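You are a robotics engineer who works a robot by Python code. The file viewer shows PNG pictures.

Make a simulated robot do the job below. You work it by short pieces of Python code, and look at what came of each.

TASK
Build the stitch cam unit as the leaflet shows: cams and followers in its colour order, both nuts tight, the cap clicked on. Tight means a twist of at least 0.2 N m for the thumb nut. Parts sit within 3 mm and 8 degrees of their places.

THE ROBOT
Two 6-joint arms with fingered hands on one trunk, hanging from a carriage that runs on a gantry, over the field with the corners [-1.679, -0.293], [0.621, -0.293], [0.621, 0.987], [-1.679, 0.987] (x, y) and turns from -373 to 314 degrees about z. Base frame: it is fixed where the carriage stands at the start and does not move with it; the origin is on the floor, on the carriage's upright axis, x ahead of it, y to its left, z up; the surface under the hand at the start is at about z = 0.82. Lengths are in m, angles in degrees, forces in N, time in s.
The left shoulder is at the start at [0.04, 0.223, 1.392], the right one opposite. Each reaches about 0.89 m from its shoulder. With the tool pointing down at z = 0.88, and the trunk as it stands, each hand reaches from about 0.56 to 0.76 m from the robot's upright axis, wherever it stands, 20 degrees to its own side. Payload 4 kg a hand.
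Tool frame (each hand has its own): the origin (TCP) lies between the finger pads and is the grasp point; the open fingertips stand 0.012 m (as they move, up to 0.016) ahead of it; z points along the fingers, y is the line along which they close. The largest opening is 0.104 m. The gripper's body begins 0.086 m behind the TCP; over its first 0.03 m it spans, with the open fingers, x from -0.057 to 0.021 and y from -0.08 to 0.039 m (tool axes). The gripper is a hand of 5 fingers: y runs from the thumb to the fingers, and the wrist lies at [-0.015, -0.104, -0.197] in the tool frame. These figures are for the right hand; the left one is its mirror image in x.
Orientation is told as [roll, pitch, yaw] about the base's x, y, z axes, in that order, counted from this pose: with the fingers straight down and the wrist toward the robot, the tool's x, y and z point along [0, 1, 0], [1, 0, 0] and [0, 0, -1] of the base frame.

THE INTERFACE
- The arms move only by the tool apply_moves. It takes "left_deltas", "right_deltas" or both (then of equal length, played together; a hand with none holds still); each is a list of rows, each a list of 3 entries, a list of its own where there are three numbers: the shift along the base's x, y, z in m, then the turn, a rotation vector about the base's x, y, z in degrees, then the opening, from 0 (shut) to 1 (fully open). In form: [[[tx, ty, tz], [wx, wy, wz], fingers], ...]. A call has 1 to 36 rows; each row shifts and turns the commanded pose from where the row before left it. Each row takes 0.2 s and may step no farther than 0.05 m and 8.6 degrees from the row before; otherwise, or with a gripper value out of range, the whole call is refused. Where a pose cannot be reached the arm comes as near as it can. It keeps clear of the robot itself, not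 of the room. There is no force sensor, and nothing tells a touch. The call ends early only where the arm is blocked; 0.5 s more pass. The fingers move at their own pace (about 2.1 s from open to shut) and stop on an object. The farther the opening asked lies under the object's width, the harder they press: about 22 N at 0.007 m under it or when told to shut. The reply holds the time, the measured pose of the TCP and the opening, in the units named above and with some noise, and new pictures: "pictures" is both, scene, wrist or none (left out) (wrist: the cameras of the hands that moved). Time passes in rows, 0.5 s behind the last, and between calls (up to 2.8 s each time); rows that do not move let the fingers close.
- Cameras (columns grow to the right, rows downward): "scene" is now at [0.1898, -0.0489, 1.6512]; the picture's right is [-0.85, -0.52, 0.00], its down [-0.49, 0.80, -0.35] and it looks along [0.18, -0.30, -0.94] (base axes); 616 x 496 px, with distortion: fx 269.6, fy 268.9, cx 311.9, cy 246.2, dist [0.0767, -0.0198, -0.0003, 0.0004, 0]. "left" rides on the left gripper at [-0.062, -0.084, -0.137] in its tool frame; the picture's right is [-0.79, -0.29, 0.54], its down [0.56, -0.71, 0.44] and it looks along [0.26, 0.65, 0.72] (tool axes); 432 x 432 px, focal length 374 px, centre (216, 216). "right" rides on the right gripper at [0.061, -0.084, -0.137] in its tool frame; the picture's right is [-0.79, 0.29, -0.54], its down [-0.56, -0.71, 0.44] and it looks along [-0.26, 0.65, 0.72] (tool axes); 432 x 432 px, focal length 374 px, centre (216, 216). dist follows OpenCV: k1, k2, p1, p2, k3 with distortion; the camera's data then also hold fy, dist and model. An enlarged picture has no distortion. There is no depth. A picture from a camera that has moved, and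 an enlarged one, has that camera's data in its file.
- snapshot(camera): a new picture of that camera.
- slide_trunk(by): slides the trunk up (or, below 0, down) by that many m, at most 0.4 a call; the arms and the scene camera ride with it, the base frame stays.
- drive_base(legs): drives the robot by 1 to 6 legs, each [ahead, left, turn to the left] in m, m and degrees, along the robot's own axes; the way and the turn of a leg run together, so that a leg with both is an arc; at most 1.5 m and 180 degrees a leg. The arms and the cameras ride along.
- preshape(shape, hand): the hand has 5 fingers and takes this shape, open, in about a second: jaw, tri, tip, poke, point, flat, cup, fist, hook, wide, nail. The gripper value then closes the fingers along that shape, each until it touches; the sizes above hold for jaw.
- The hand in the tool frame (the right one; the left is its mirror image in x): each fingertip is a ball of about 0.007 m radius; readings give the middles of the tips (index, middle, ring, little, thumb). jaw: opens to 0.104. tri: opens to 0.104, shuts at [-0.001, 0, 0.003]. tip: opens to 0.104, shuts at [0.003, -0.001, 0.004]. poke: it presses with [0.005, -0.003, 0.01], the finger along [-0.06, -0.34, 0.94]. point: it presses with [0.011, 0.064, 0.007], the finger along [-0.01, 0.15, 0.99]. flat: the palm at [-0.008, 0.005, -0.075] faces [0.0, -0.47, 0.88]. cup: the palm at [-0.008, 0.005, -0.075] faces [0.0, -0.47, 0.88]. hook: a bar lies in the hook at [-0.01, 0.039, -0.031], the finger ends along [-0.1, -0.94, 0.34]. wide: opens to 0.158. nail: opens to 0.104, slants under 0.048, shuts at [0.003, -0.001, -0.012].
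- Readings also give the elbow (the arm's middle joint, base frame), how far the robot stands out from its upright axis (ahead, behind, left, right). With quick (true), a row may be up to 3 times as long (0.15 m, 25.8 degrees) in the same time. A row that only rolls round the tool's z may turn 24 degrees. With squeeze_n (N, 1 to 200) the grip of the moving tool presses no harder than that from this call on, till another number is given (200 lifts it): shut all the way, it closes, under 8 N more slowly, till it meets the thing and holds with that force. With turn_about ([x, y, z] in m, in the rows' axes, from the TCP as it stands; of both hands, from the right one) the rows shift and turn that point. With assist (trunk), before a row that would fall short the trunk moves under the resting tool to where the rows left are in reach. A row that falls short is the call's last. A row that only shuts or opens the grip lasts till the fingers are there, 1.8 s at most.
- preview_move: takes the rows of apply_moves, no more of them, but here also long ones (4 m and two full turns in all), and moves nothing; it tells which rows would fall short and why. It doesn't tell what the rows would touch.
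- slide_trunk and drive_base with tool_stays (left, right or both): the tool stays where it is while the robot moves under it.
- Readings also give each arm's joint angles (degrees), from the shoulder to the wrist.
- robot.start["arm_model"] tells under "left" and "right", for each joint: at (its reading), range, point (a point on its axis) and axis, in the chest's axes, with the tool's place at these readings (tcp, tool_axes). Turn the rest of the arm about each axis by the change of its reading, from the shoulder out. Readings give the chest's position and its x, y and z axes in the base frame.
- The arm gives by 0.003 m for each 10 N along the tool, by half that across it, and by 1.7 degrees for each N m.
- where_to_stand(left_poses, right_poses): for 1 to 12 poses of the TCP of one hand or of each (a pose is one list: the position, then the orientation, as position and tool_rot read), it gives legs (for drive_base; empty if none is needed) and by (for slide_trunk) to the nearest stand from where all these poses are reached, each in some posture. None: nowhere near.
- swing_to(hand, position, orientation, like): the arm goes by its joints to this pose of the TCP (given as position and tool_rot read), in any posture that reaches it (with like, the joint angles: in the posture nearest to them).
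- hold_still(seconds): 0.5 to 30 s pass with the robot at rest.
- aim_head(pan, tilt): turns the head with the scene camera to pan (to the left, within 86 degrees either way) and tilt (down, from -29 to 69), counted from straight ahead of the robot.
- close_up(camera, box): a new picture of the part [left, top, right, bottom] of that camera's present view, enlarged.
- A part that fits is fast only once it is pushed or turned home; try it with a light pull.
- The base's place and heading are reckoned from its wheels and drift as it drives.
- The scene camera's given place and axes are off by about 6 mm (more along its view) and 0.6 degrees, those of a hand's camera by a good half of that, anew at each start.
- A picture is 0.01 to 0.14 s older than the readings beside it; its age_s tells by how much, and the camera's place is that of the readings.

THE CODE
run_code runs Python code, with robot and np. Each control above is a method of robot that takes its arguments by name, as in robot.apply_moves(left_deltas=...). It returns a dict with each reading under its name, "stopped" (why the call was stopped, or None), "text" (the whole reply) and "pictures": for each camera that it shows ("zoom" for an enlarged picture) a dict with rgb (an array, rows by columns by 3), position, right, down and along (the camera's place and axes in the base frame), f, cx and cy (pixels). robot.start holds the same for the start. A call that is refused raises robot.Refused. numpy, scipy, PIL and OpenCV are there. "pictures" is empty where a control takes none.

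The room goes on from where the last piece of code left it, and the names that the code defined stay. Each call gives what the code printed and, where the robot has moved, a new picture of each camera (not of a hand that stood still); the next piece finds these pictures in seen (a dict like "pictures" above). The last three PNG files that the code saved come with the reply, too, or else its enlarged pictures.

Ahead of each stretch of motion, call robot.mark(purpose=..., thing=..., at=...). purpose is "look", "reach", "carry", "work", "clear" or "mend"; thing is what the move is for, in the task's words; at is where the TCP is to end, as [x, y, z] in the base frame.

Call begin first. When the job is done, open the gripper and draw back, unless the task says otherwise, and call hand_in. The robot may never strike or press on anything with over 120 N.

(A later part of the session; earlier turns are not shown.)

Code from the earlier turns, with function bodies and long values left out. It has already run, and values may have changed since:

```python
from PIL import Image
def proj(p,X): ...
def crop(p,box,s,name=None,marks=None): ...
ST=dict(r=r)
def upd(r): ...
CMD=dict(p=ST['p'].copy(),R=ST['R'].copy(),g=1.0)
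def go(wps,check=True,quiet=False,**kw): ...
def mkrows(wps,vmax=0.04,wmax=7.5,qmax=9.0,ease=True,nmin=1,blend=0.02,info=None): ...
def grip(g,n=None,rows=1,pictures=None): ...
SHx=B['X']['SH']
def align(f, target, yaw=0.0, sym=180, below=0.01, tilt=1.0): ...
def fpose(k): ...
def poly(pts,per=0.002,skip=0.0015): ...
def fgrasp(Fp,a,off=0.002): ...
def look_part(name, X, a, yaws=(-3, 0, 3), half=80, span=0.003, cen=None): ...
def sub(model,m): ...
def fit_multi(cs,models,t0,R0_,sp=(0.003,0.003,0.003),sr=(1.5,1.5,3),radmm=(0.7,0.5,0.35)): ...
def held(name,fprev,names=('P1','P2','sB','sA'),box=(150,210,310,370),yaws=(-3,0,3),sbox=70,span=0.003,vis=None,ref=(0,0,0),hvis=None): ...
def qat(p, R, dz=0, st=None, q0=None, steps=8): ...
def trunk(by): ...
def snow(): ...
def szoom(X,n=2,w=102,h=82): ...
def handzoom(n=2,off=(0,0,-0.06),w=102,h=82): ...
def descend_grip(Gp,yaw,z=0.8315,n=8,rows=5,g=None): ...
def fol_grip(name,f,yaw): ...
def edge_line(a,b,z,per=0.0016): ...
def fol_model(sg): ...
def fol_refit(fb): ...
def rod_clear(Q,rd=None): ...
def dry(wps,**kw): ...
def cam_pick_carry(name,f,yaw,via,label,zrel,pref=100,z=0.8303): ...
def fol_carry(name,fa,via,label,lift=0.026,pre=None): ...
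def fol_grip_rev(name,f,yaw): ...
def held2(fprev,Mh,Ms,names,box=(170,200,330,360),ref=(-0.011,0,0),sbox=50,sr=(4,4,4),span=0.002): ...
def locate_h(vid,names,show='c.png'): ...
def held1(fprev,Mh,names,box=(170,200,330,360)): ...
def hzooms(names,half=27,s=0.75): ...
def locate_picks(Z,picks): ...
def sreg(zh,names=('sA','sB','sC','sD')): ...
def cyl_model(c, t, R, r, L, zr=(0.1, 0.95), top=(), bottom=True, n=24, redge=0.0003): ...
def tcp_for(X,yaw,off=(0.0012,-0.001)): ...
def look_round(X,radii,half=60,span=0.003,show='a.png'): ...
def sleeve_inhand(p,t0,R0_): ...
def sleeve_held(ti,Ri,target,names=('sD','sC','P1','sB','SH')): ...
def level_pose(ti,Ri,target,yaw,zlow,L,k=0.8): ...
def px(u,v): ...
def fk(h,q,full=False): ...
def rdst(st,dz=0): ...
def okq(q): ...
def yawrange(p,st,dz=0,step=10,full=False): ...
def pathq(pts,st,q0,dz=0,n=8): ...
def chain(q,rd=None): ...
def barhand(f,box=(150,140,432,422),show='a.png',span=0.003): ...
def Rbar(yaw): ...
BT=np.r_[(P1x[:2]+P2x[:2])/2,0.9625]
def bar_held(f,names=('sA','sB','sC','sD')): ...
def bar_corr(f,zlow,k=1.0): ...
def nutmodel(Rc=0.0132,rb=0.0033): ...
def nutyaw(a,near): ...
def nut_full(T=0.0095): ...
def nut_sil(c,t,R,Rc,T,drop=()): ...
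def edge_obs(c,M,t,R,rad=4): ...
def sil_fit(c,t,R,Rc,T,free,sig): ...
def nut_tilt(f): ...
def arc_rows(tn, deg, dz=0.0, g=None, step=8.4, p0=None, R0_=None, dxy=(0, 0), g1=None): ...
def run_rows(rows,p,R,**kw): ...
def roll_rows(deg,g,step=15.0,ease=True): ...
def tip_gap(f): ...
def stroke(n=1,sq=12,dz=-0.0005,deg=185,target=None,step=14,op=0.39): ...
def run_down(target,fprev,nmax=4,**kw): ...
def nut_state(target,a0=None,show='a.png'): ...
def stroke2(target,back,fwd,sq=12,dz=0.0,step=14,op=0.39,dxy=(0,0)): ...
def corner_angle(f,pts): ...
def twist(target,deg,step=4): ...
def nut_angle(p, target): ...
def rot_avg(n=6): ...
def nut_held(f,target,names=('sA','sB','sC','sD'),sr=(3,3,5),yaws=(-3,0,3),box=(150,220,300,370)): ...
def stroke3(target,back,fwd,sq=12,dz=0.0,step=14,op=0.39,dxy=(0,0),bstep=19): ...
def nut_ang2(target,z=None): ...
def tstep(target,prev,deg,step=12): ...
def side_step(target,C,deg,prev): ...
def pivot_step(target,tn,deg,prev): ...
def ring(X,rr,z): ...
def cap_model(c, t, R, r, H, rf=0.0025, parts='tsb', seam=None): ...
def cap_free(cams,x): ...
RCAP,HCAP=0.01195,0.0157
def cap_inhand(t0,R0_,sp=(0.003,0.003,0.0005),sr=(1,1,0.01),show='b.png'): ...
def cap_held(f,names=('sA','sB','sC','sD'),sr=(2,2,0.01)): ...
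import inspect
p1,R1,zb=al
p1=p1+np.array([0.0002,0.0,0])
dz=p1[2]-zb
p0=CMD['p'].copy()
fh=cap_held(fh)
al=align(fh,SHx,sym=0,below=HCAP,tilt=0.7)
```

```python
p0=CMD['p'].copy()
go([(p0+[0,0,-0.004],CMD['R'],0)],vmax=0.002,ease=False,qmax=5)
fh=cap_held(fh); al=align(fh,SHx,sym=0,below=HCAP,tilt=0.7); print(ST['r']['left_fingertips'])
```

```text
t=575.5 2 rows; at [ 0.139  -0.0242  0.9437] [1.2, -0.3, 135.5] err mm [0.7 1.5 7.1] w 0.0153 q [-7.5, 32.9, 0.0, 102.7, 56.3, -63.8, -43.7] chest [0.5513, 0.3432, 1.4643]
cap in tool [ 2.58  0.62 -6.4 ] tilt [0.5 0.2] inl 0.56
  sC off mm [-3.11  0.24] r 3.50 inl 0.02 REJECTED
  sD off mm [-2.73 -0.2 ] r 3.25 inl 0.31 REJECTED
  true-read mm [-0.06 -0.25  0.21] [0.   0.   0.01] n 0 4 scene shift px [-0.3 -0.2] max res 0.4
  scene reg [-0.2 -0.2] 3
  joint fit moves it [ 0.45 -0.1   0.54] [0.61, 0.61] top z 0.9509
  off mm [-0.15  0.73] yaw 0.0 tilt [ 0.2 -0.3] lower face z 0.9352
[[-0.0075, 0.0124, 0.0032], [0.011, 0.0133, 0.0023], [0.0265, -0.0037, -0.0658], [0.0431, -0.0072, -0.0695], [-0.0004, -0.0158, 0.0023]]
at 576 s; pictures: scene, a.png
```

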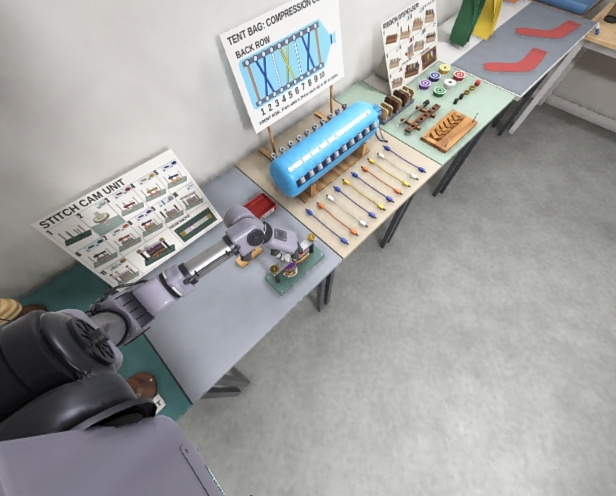

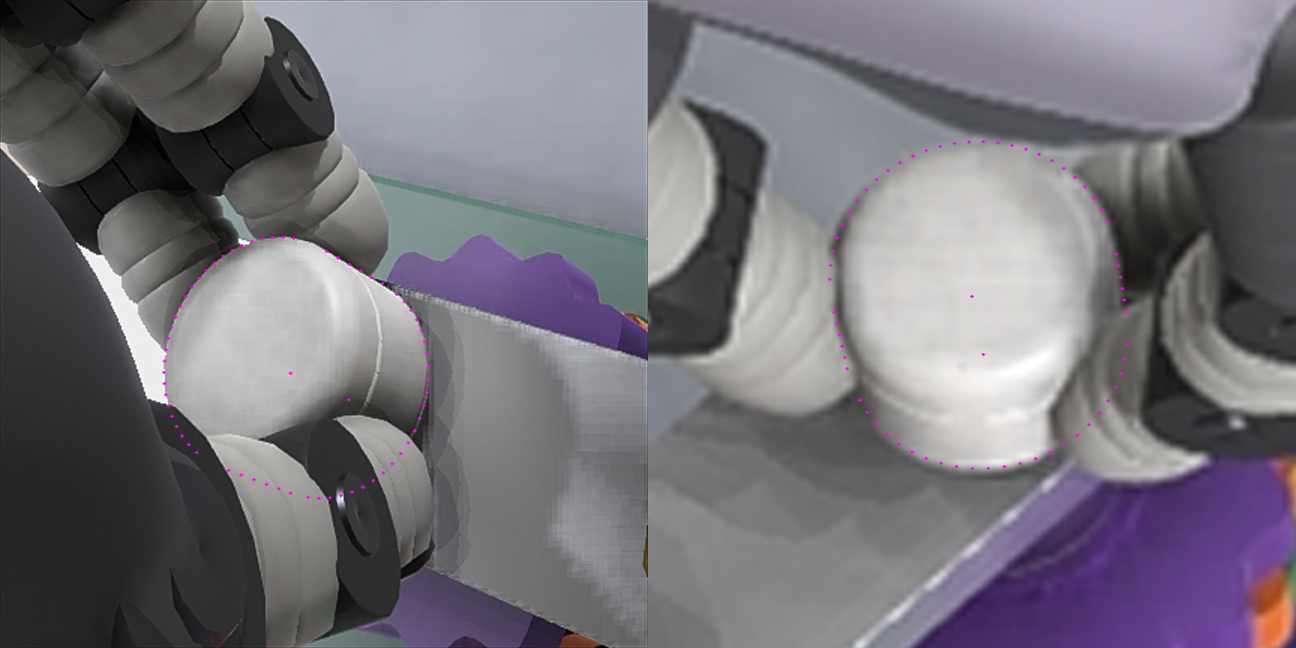

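```python
p0=CMD['p'].copy()
go([(p0+[0,-0.0005,-0.004],CMD['R'],0)],vmax=0.002,ease=False,qmax=5)
fh=cap_held(fh); al=align(fh,SHx,sym=0,below=HCAP,tilt=0.7); print(ST['r']['left_fingertips'])
```

```text
t=576.6 3 rows; at [ 0.1376 -0.0257  0.9415] [1.3, 0.1, 135.5] err mm [-0.7  0.5  8.9] w 0.0145 q [-7.1, 32.6, 0.0, 102.3, 56.0, -64.3, -43.8] chest [0.5512, 0.343, 1.4643]
cap in tool [ 1.5   0.62 -7.33] tilt [0.9 0. ] inl 0.59
  sC off mm [-2.73 -0.13] r 3.50 inl 0.02 REJECTED
  sD off mm [-1.76 -2.73] r 3.45 inl 0.31 REJECTED
  true-read mm [ 0.3  -0.34  0.11] [0.01 0.01 0.01] n 0 4 scene shift px [-0.3 -0.2] max res 0.5
  scene reg [-0.4 -0.1] 3
  joint fit moves it [ 0.5  -0.08  0.53] [0.62, 0.69] top z 0.9495
  off mm [-0.35 -0.01] yaw 0.0 tilt [ 0.2 -0.2] lower face z 0.9338
[[-0.0074, 0.0131, 0.0043], [0.011, 0.0133, 0.0023], [0.0265, -0.0037, -0.0658], [0.0431, -0.0072, -0.0695], [-0.0011, -0.0163, 0.002]]
at 577 s; pictures: scene, a.png
```

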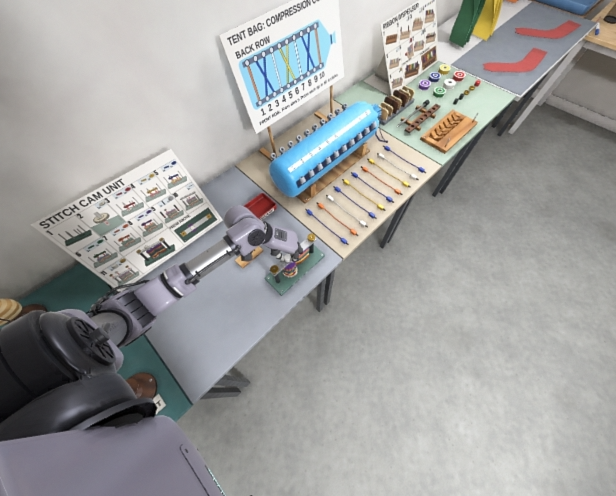

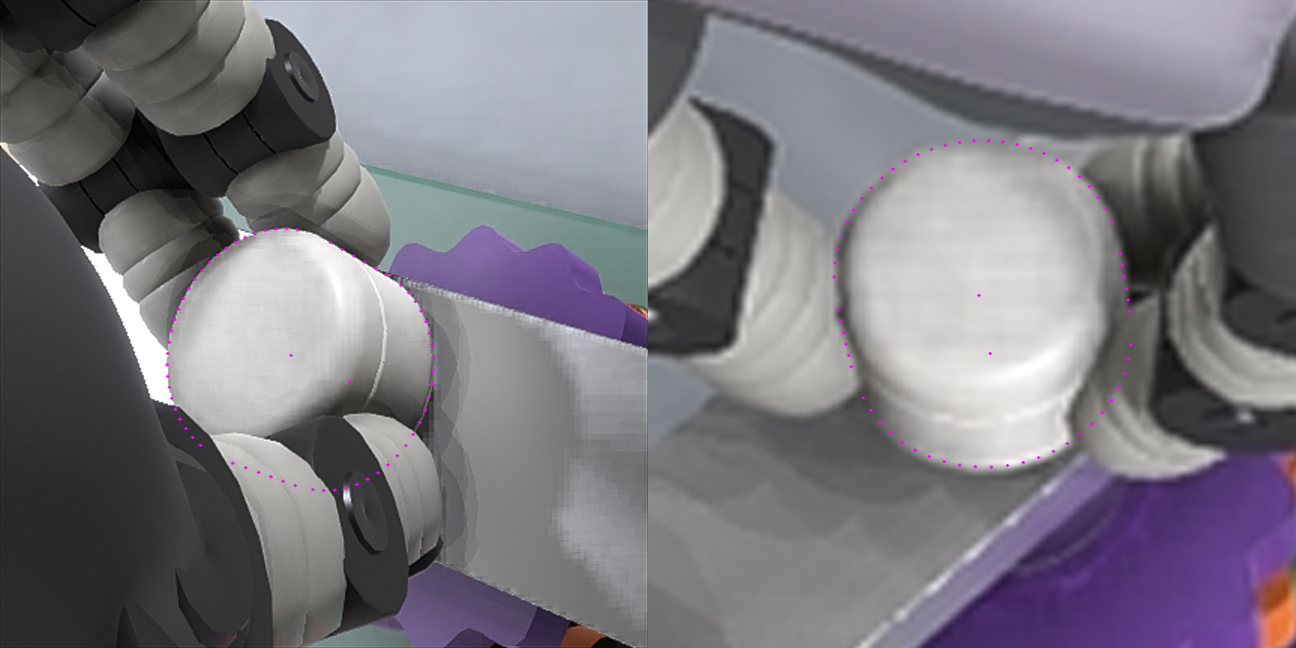

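```python
zs_before=szoom(np.r_[SHx[:2],0.94],6)
p0=CMD['p'].copy()
go([(p0+[0.0003,0,-0.003],CMD['R'],0)],vmax=0.0015,ease=False,qmax=5)
fh=cap_held(fh); al=align(fh,SHx,sym=0,below=HCAP,tilt=0.7); print(ST['r']['left_fingertips'])
```

```text
t=577.4 3 rows; at [ 0.1374 -0.0252  0.9413] [1.3, 0.0, 135.4] err mm [-1.2  1.  11.7] w 0.0157 q [-7.1, 32.6, 0.0, 102.3, 56.0, -64.2, -43.9] chest [0.5512, 0.3431, 1.4643]
cap in tool [ 2.06  0.8  -8.55] tilt [0.3 0.5] inl 0.58
  sC off mm [-0.6  -0.62] r 3.50 inl 0.00 REJECTED
  sD off mm [-1.6  -1.83] r 3.56 inl 0.23 REJECTED
  true-read mm [ 0.38 -0.3   0.06] [0.01 0.01 0.  ] n 0 4 scene shift px [-0.5 -0.4] max res 0.3
  scene reg [-0.5 -0.4] 3
  joint fit moves it [ 0.51 -0.09  0.66] [0.62, 0.66] top z 0.9506
  off mm [-0.86  0.02] yaw 0.0 tilt [0.8 0. ] lower face z 0.9349
[[-0.0074, 0.0131, 0.0043], [0.011, 0.0133, 0.0023], [0.0265, -0.0037, -0.0658], [0.0431, -0.0072, -0.0695], [-0.0002, -0.0166, 0.0019]]
at 577 s; pictures: scene, a.png
```

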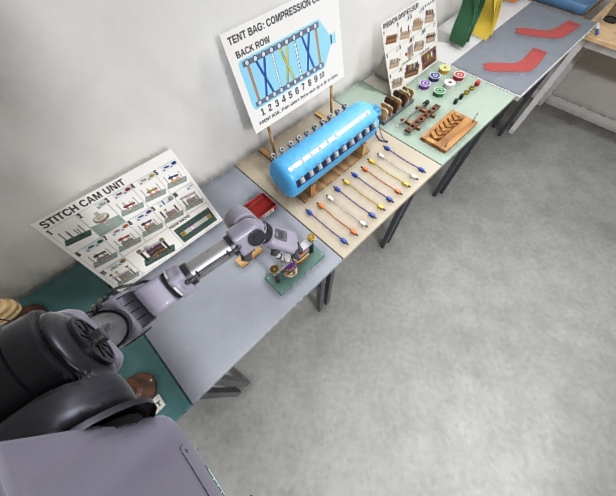

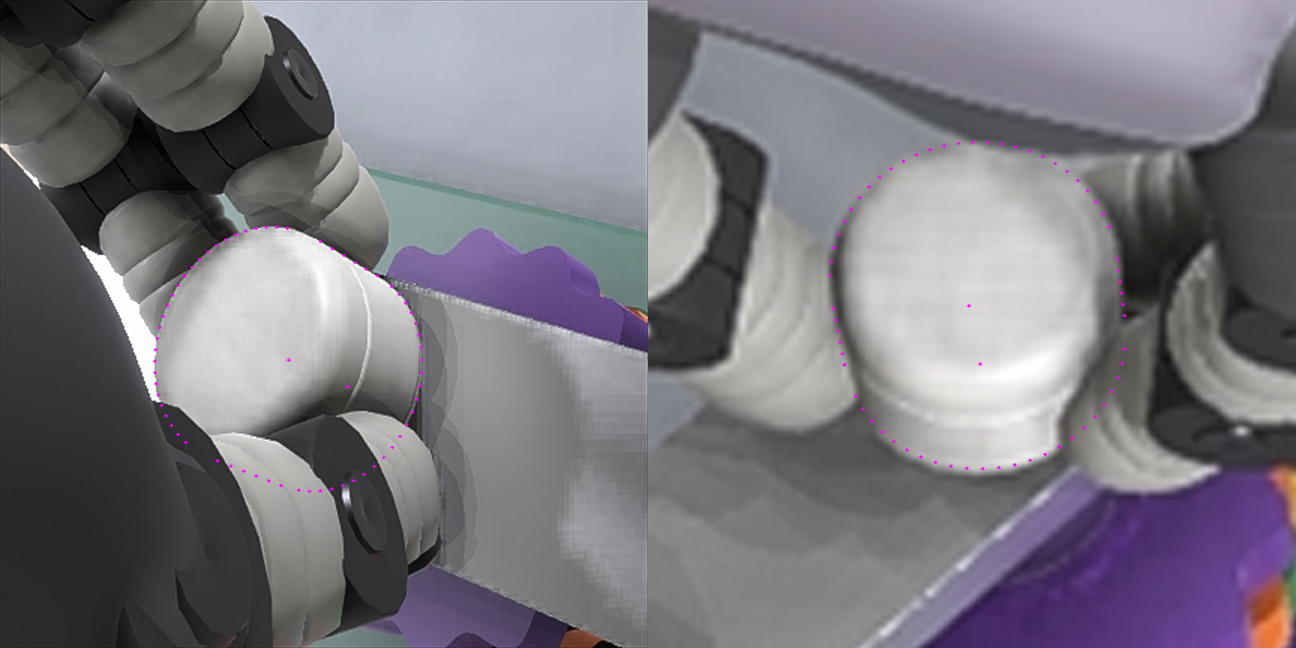

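```python
p0=CMD['p'].copy(); R0=CMD['R'].copy()
xy=np.array([0.1383,-0.0255])
robot.mark(purpose='reach',thing='cap',at=[0.1383,-0.0255,0.967])
go([(np.r_[xy,0.9405],R0,0),(np.r_[xy,0.9425],R0,0.28),(np.r_[xy,0.9435],R0,0.28),(np.r_[xy,0.9665],R0,0.28),(np.r_[xy,0.9675],R0,0.0)],vmax=[0.006,0.001,0.001,0.008,0.0003],ease=False,blend=0.0003,qmax=6)
print(ST['r']['left_fingertips'])
```

```text
t=582.4 12 rows; at [ 0.1392 -0.0253  0.9694] [1.1, -0.3, 135.6] err mm [0.9 0.2 1.9] w 0.0 q [-8.4, 36.0, 0.0, 107.1, 57.3, -64.9, -39.3] chest [0.5514, 0.3434, 1.4642]
[[-0.006, 0.0055, 0.004], [0.0098, 0.0026, 0.0033], [0.0264, -0.0071, -0.0574], [0.042, -0.0098, -0.0632], [-0.0001, -0.0029, 0.0019]]
at 582 s; pictures: scene, left
```

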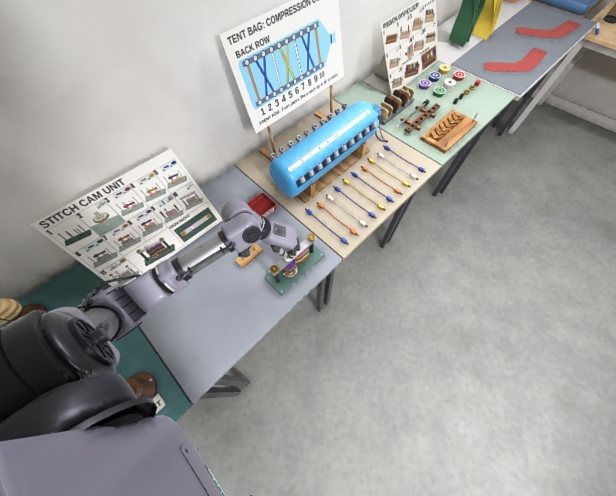

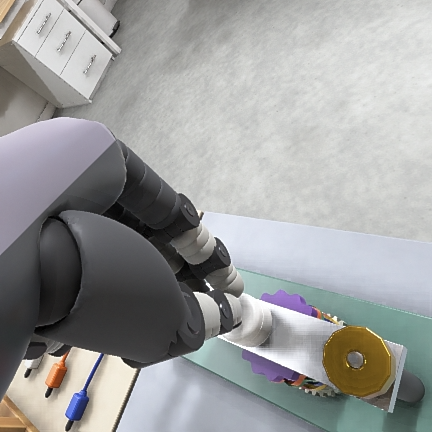

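```python
def cap_scene(t0,tag='a.png',show=True):
    zb=szoom(np.r_[BT[:2]+[0.01,0],0.91],3); cs=sreg(zb); t=np.array(t0,float); R=np.eye(3)
    for rm in ((1.5,1.0,0.7),(0.6,0.4)):
        Ms=cap_model(cs,t,R,RCAP-0.00015,HCAP); t,R,oks,v=fit_multi([cs],[Ms],t,R,sp=(0.0002,0.0002,0.003),sr=(0.3,0.3,0.01),radmm=rm)
    u,w=proj(cs,np.r_[SHx[:2],0.945]).round()
    im=crop(cs,[u-50,w-50,u+50,w+50],6.48+1e-6,marks=proj(cs,t+Ms[0]@R.T)); im0=crop(cs,[u-50,w-50,u+50,w+50],6.48+1e-6)
    if show: Image.fromarray(np.hstack([im0,im])).save(tag)
    print('cap top',t.round(4),[float(round(o.mean(),2)) for o in oks]); return t,cs,im0
tb,csb,imb=cap_scene(np.r_[SHx[:2],0.951])
```

```text
  scene reg [-0.3 -0.3] 3
cap top [ 0.1372 -0.0267  0.9508] [0.72]
at 582 s; pictures: a.png
```

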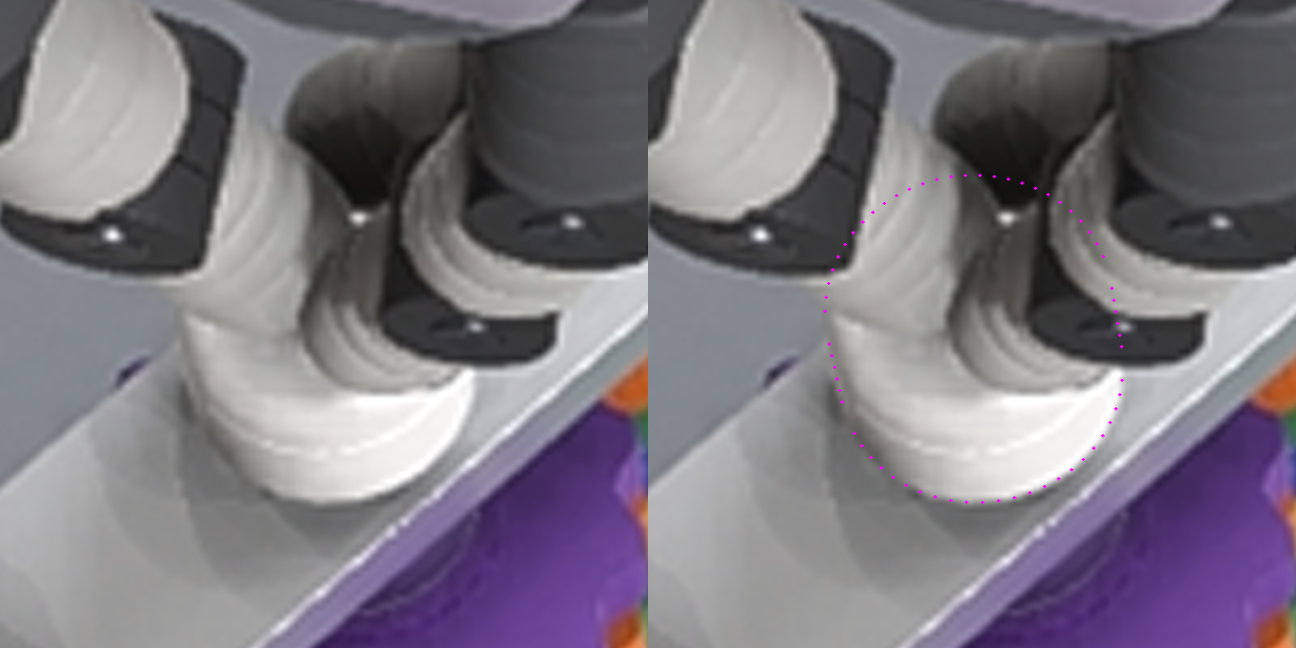

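```python
R0=CMD['R'].copy()
xy=np.array([0.1388,-0.0262])
robot.mark(purpose='work',thing='cap',at=[0.1388,-0.0262,0.959])
go([(np.r_[xy,0.9605],R0,0),(np.r_[xy,0.9490],R0,0)],vmax=[0.004,0.002],ease=False,blend=0.0003,qmax=6)
print(ST['r']['left_fingertips'])
t1,cs1,im1=cap_scene(tb)
```

```text
t=584.2 8 rows; at [ 0.1392 -0.0247  0.9601] [1.2, -0.6, 135.5] err mm [ 0.4  1.5 11.1] w 0.0 q [-8.1, 35.0, 0.0, 105.5, 57.5, -64.2, -41.1] chest [0.5512, 0.3431, 1.4645]
[[-0.0062, 0.0048, 0.0037], [0.0093, 0.0011, 0.0017], [0.027, -0.0042, -0.0666], [0.0427, -0.0074, -0.0704], [0.0, -0.0007, 0.0002]]
  scene reg [-0.4 -0.3] 3
cap top [ 0.1372 -0.0266  0.949 ] [0.53]
at 584 s; pictures: scene, left, a.png
```

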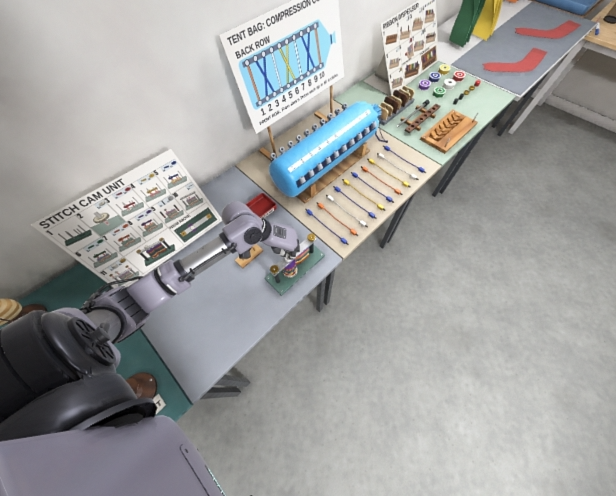

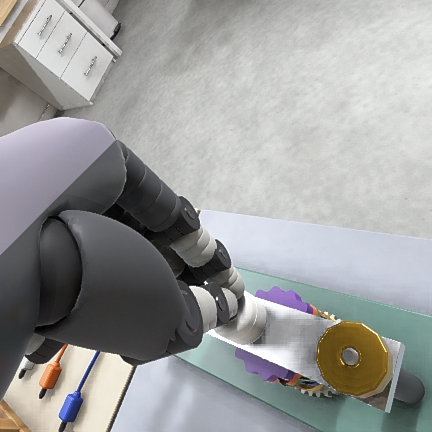

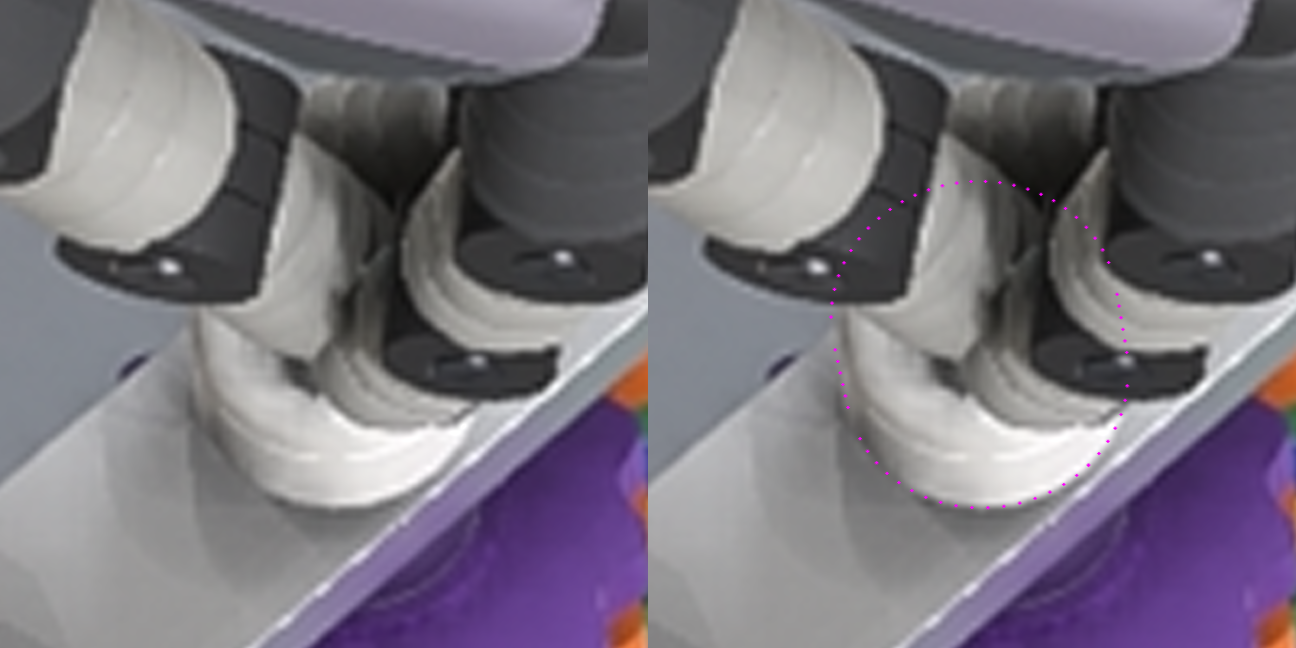

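```python
go([(np.r_[xy+[0,-0.0005],0.9445],R0,0)],vmax=0.0023,ease=False,qmax=6)
print(ST['r']['left_fingertips'])
t2,cs2,im2=cap_scene(t1)
```

```text
t=584.9 2 rows; at [ 0.1389 -0.0247  0.96  ] [1.1, -0.7, 135.4] err mm [ 0.1  2.  15.5] w 0.0 q [-8.1, 34.9, 0.0, 105.4, 57.6, -64.1, -41.3] chest [0.5512, 0.3429, 1.4645]
[[-0.0062, 0.0048, 0.0037], [0.0093, 0.0011, 0.0017], [0.027, -0.0042, -0.0666], [0.0427, -0.0074, -0.0704], [0.0, -0.0007, 0.0002]]
  scene reg [-0.3 -0.4] 3
cap top [ 0.1372 -0.0266  0.949 ] [0.58]
at 585 s; pictures: scene, a.png
```

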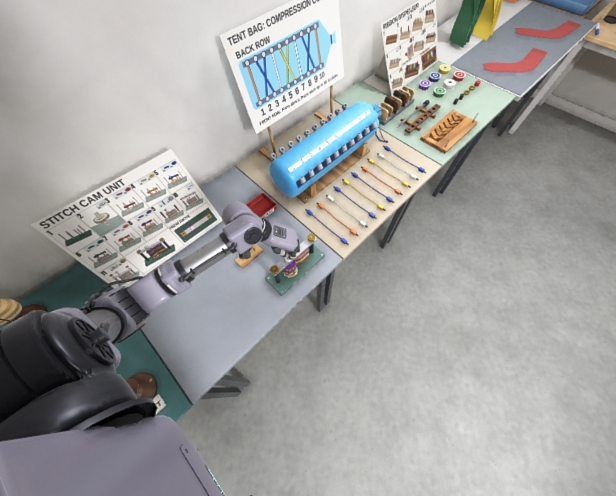

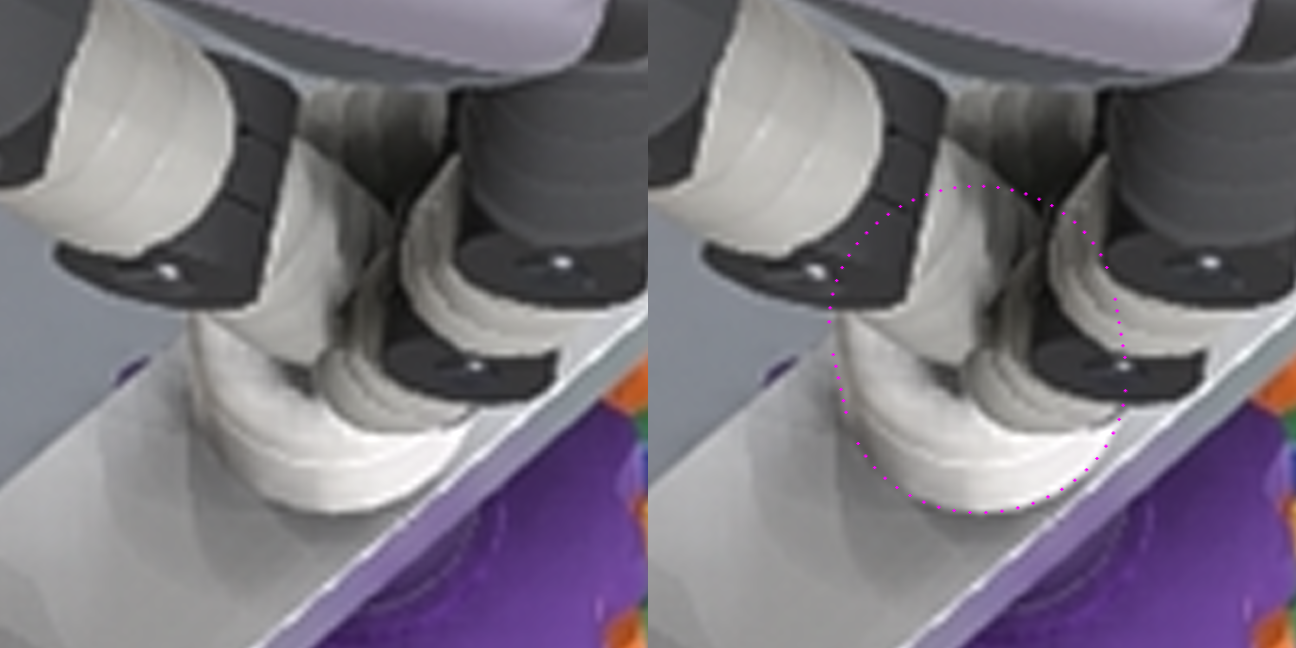

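```python
xy=np.array([0.1383,-0.0255])
robot.mark(purpose='reach',thing='cap',at=[0.1383,-0.0255,0.947])
go([(np.r_[xy,0.9645],R0,0),(np.r_[xy,0.9655],R0,0.29)],vmax=[0.007,0.0005],ease=False,blend=0.0003,qmax=6)
print(ST['r']['left_fingertips'])
t3,cs3,im3=cap_scene(t2)
```

```text
t=587.1 5 rows; at [ 0.141  -0.0262  0.967 ] [1.3, -0.2, 135.5] err mm [ 2.7 -0.7  1.5] w 0.0284 q [-8.5, 36.2, 0.0, 106.9, 57.6, -64.6, -39.5] chest [0.5514, 0.3434, 1.4642]
[[-0.0067, 0.0212, 0.0042], [0.0101, 0.0222, 0.0043], [0.0266, -0.007, -0.0552], [0.0412, -0.0099, -0.0623], [-0.0002, -0.0227, 0.0029]]
  scene reg [-0.5 -0.3] 3
cap top [ 0.1371 -0.0265  0.9495] [0.73]
at 587 s; pictures: scene, left, a.png
```

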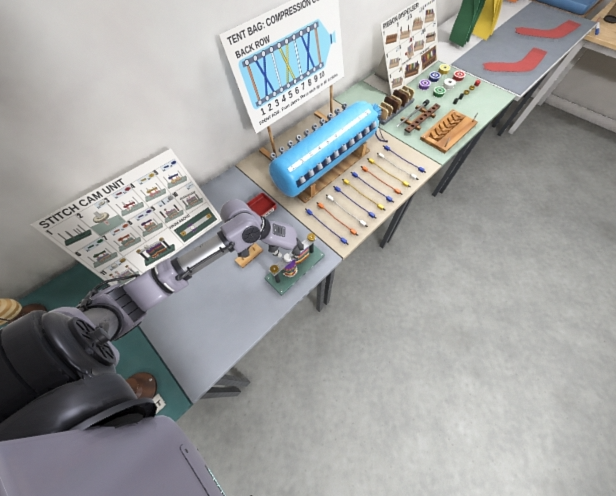

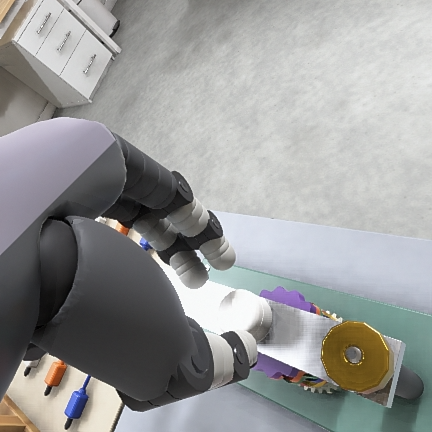

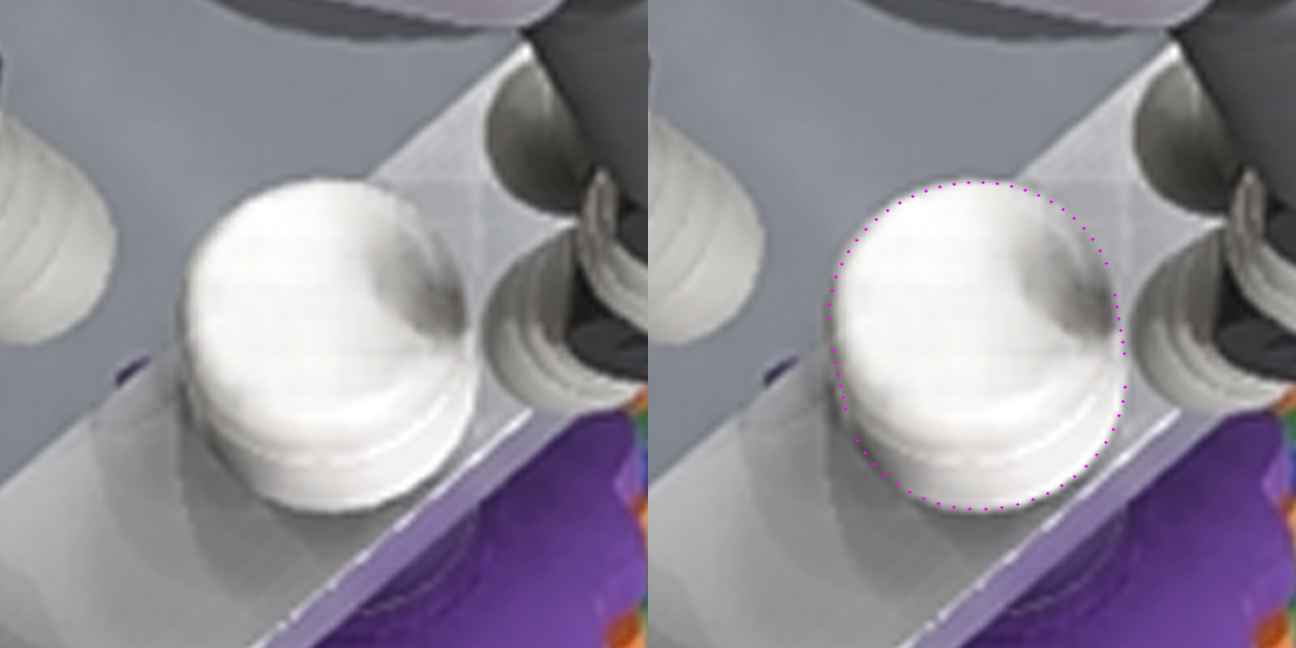

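```python
xy=np.array([0.1378,-0.0254])
go([(np.r_[xy,0.9450],R0,0.27)],vmax=0.008,qmax=6,squeeze_n=4)
grip(0,4,rows=1)
t4,cs4,im4=cap_scene(t3)
```

```text
t=588.2 4 rows; at [ 0.1377 -0.0249  0.9467] [1.2, -0.2, 135.5] err mm [-0.1  0.5  1.7] w 0.0274 q [-7.4, 33.3, 0.0, 103.1, 56.5, -64.2, -42.9] chest [0.5513, 0.3435, 1.4642]
t=589.3 w 0.0174 at [ 0.1388 -0.0256  0.9472] [1.2, -0.2, 135.5] tips [[-0.0068, 0.0141, 0.0047], [0.0108, 0.0146, 0.0045], [0.0003, -0.0187, 0.0028]] None
  scene reg [-0.5 -0.1] 3
cap top [ 0.1371 -0.0265  0.9494] [0.66]
at 589 s; pictures: scene, left, a.png
```

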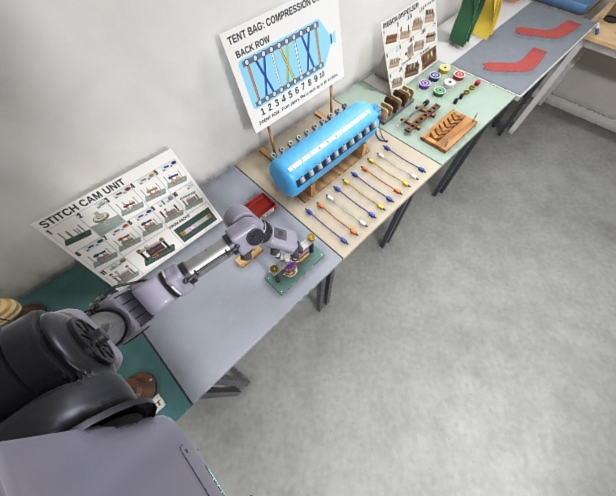

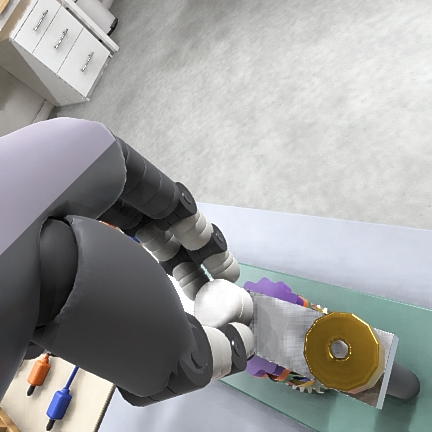

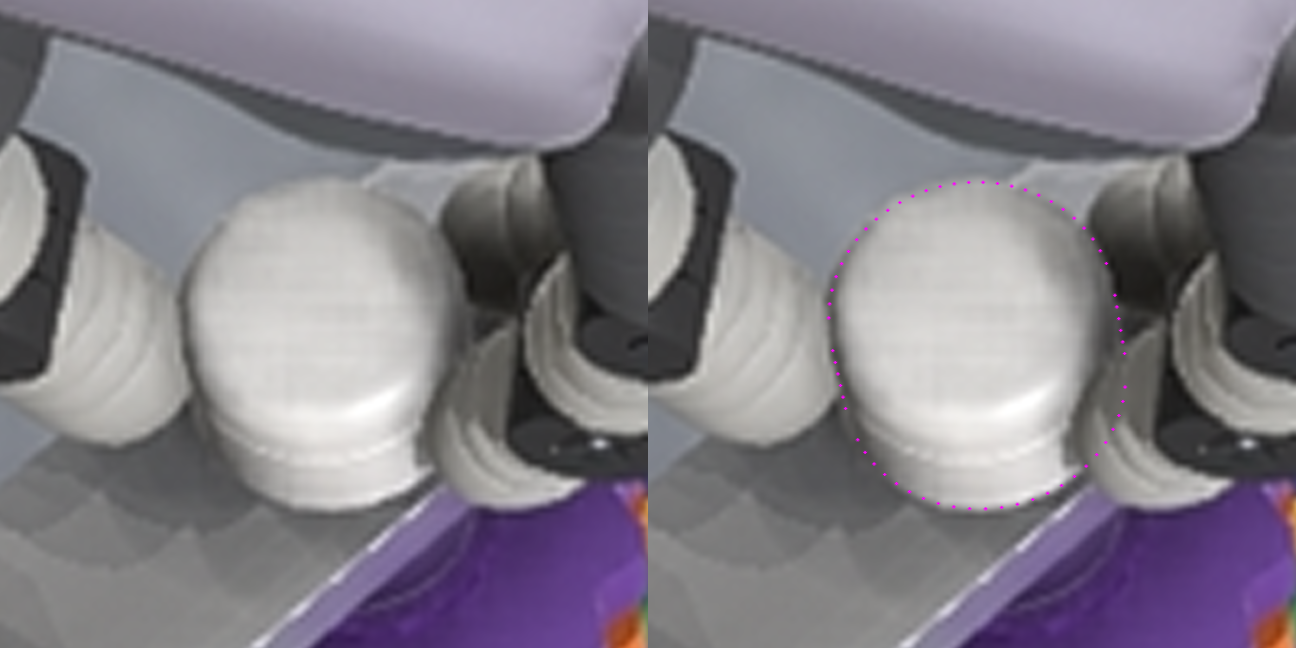

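```python
robot.mark(purpose='work',thing='cap',at=[0.1378,-0.0254,0.950])
go([(np.r_[xy,0.9505],R0,0)],vmax=0.002,ease=False,qmax=6)
print(ST['r']['left_fingertips'])
t5,cs5,im5=cap_scene(t4)
```

```text
t=590.4 3 rows; at [ 0.1388 -0.0251  0.9501] [1.2, -0.2, 135.5] err mm [ 1.   0.3 -0.4] w 0.015 q [-7.6, 33.8, 0.0, 103.8, 56.8, -64.3, -42.4] chest [0.5515, 0.3436, 1.4642]
[[-0.0062, 0.0135, 0.0047], [0.0101, 0.0136, 0.0041], [0.0276, -0.0049, -0.062], [0.0415, -0.0083, -0.0666], [0.0003, -0.0187, 0.0028]]
  scene reg [-0.3 -0.2] 3
cap top [ 0.1372 -0.0266  0.9497] [0.67]
at 590 s; pictures: scene, left, a.png
```

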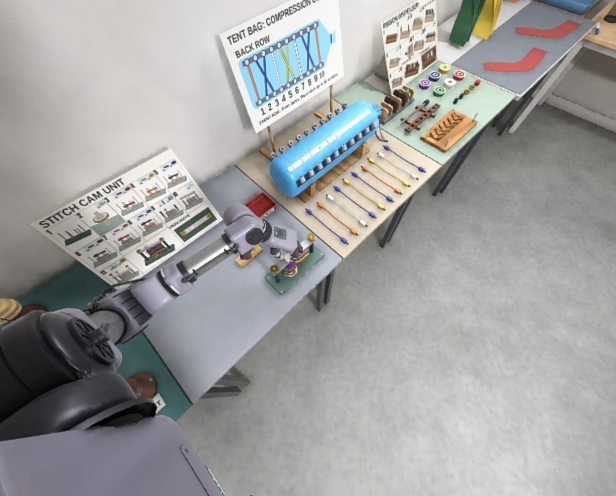

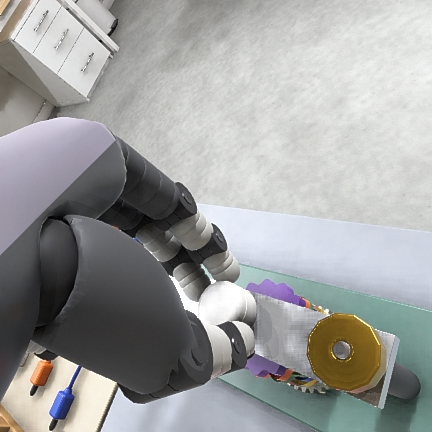

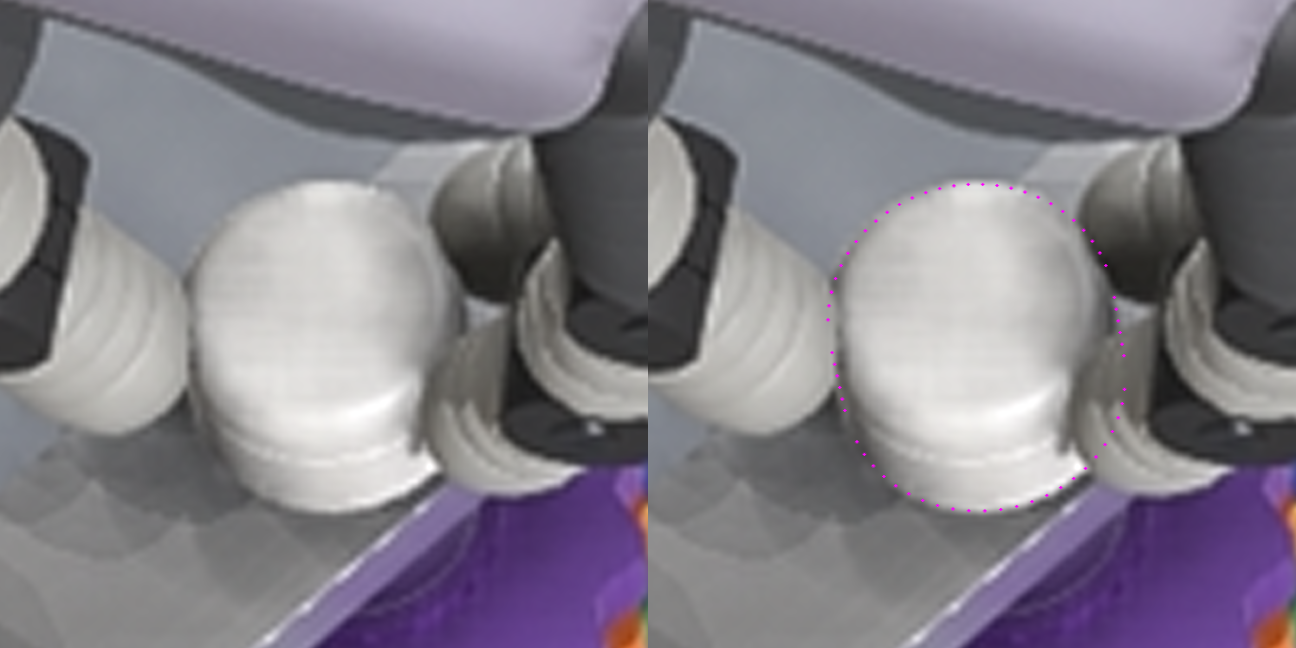

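```python
robot.mark(purpose='clear',thing='cap',at=[0.25,-0.03,1.06])
go([(np.r_[xy,0.9500],R0,0.30),(np.r_[xy,0.985],R0,0.45),(np.array([0.25,-0.03,1.06]),135,1.0)],vmax=[0.0005,0.015,0.03],blend=0.015,qmax=8,squeeze_n=200)
t6,cs6,im6=cap_scene(t5,show=False)
z=szoom(np.r_[0.11,-0.027,0.89],3,w=102,h=82); Image.fromarray(z['rgb']).resize((1232,992),Image.LANCZOS).save('a.png')
```

```text
t=595.5 23 rows; at [ 0.2516 -0.0283  1.0609] [1.3, -0.4, -88.8] err mm [1.6 1.7 0.9] w 0.0971 q [-8.4, -2.0, 0.0, 123.3, -42.5, -110.0, 72.9] chest [0.5514, 0.3435, 1.4642]
  scene reg [-0.2 -0.1] 1
cap top [ 0.1372 -0.0266  0.9501] [0.5]
at 597 s; pictures: scene, left, a.png
```

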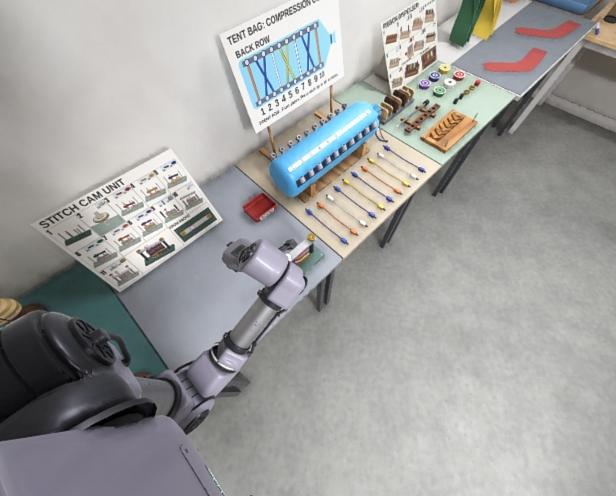

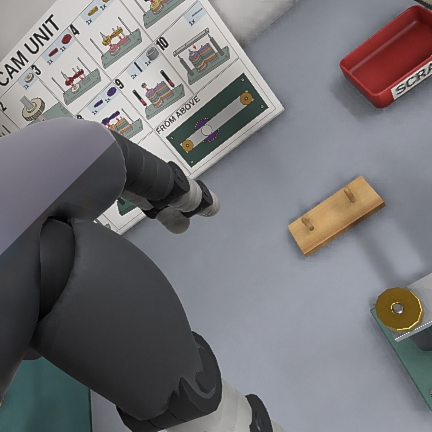

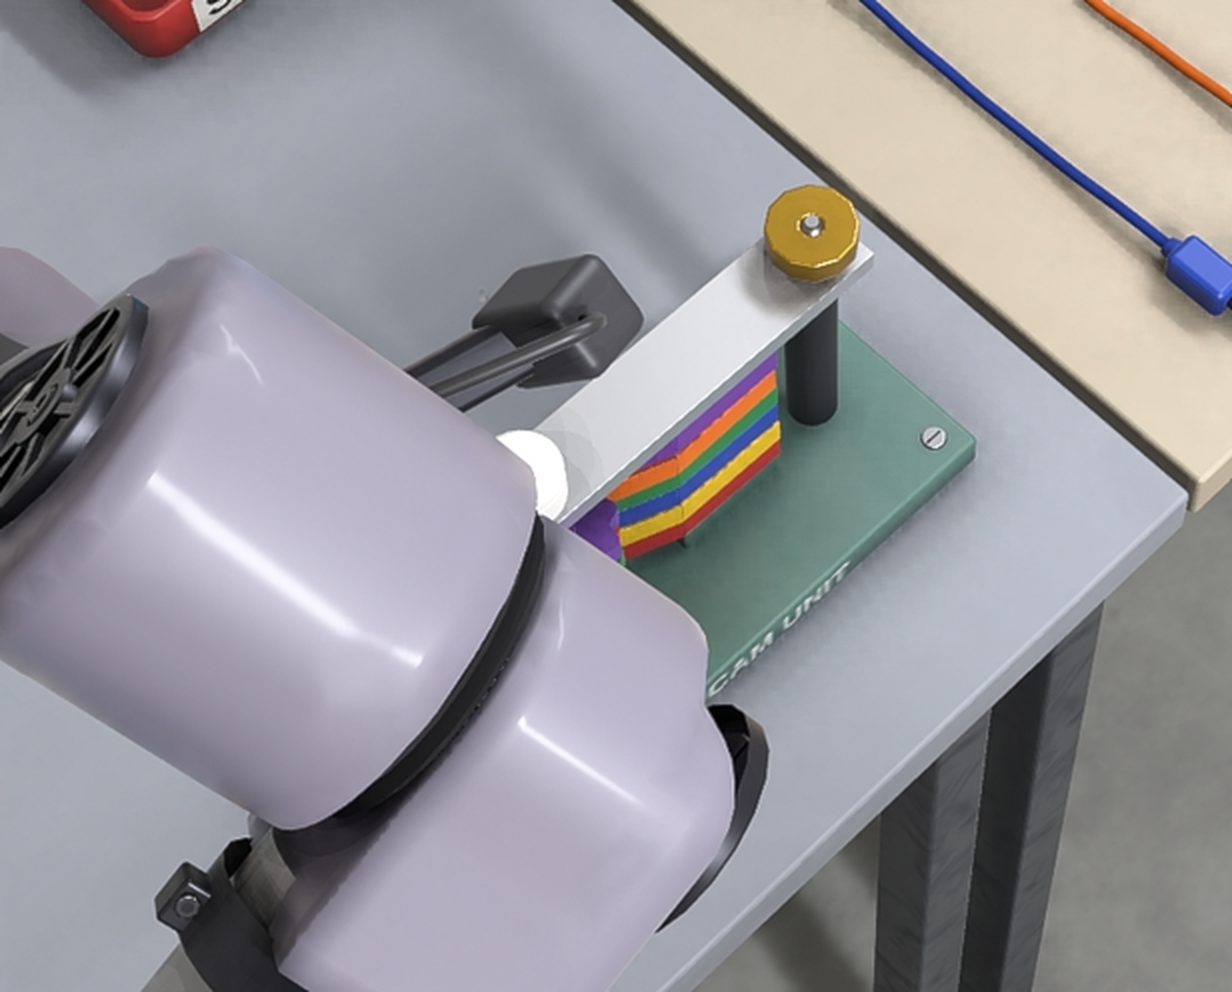

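```python
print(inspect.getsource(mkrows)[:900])
print(ST['r']['text'])
for d in ([0.12,-0.03,0.02],[0.12,-0.06,0.0],[0.13,0,0.0]):
    print(d,robot.preview_move(left_deltas=[[d,[0,0,0],1.0]])['text'][:400])
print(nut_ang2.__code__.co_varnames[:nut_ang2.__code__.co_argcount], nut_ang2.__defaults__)
```

```text
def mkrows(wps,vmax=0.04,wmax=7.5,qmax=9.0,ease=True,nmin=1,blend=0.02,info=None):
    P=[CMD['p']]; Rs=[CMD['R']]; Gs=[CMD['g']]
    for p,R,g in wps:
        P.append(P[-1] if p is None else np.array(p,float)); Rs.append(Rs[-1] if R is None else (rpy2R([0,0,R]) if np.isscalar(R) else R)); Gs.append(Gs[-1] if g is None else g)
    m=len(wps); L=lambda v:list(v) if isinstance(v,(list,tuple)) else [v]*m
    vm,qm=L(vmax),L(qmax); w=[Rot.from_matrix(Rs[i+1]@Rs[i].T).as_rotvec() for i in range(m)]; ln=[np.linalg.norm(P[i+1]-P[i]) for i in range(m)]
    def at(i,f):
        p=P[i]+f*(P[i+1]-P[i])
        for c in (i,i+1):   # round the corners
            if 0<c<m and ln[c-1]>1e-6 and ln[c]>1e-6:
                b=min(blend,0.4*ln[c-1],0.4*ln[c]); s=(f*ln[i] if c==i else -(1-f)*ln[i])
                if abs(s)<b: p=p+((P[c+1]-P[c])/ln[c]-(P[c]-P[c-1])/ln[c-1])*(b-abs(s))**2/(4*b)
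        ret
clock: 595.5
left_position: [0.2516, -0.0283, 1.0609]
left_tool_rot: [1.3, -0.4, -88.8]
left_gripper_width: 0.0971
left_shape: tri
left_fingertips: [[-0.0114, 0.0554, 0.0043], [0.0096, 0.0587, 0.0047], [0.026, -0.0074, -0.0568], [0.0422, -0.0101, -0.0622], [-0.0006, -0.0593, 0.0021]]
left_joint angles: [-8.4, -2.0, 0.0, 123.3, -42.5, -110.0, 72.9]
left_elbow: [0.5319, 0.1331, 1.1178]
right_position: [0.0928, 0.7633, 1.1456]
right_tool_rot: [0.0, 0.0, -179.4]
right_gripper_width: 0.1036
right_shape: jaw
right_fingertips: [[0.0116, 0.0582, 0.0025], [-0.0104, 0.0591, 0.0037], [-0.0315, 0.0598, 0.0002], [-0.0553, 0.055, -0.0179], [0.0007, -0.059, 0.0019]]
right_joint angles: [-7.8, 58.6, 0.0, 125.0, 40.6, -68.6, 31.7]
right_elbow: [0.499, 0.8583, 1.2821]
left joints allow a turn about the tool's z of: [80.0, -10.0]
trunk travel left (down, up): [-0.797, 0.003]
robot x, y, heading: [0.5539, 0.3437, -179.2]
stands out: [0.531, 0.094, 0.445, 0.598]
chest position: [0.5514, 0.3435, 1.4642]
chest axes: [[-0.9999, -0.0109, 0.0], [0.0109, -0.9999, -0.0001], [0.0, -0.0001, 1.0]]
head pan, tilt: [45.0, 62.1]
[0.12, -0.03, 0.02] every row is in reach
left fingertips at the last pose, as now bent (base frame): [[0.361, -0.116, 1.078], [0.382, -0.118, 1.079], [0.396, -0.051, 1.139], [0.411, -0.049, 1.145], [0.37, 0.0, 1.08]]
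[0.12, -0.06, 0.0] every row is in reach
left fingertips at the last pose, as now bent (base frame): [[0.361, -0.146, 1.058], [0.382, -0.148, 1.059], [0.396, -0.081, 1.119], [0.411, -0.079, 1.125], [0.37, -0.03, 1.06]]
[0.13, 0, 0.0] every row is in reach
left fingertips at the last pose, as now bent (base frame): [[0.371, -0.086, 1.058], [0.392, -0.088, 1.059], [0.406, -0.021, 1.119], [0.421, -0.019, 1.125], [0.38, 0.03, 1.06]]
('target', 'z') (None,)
at 599 s; pictures: scene
```

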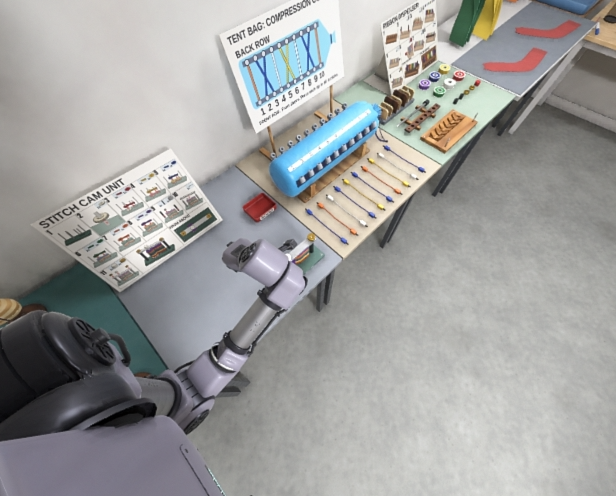

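```python
R0=np.array([[0,1,0],[1,0,0],[0,0,-1.]])
upd(ST['r']); print(ST['R'].round(3)); print(CMD['R'].round(3))
```

```text
[[ 1.     0.021  0.023]
 [ 0.021 -1.    -0.007]
 [ 0.023  0.007 -1.   ]]
[[ 1.    -0.     0.029]
 [ 0.    -1.    -0.01 ]
 [ 0.029  0.01  -1.   ]]
at 599 s; pictures: none, as the robot has not moved
```

```python
wp=[(CMD['p']+[0.11,-0.02,0.03],None,1.0)]
dry(wp,vmax=0.03)
```

```text
5 rows; q min [ -28.   -2.    0.  123.  -42. -114.   72.] max [  -9.    7.    0.  143.  -35. -109.   77.] end [ -28.    7.    0.  143.  -35. -114.   77.] ik err 0.0000 rod [0.155 0.155 0.217 0.391 0.338 0.391]
   every row is in reach
at 601 s; pictures: scene
```

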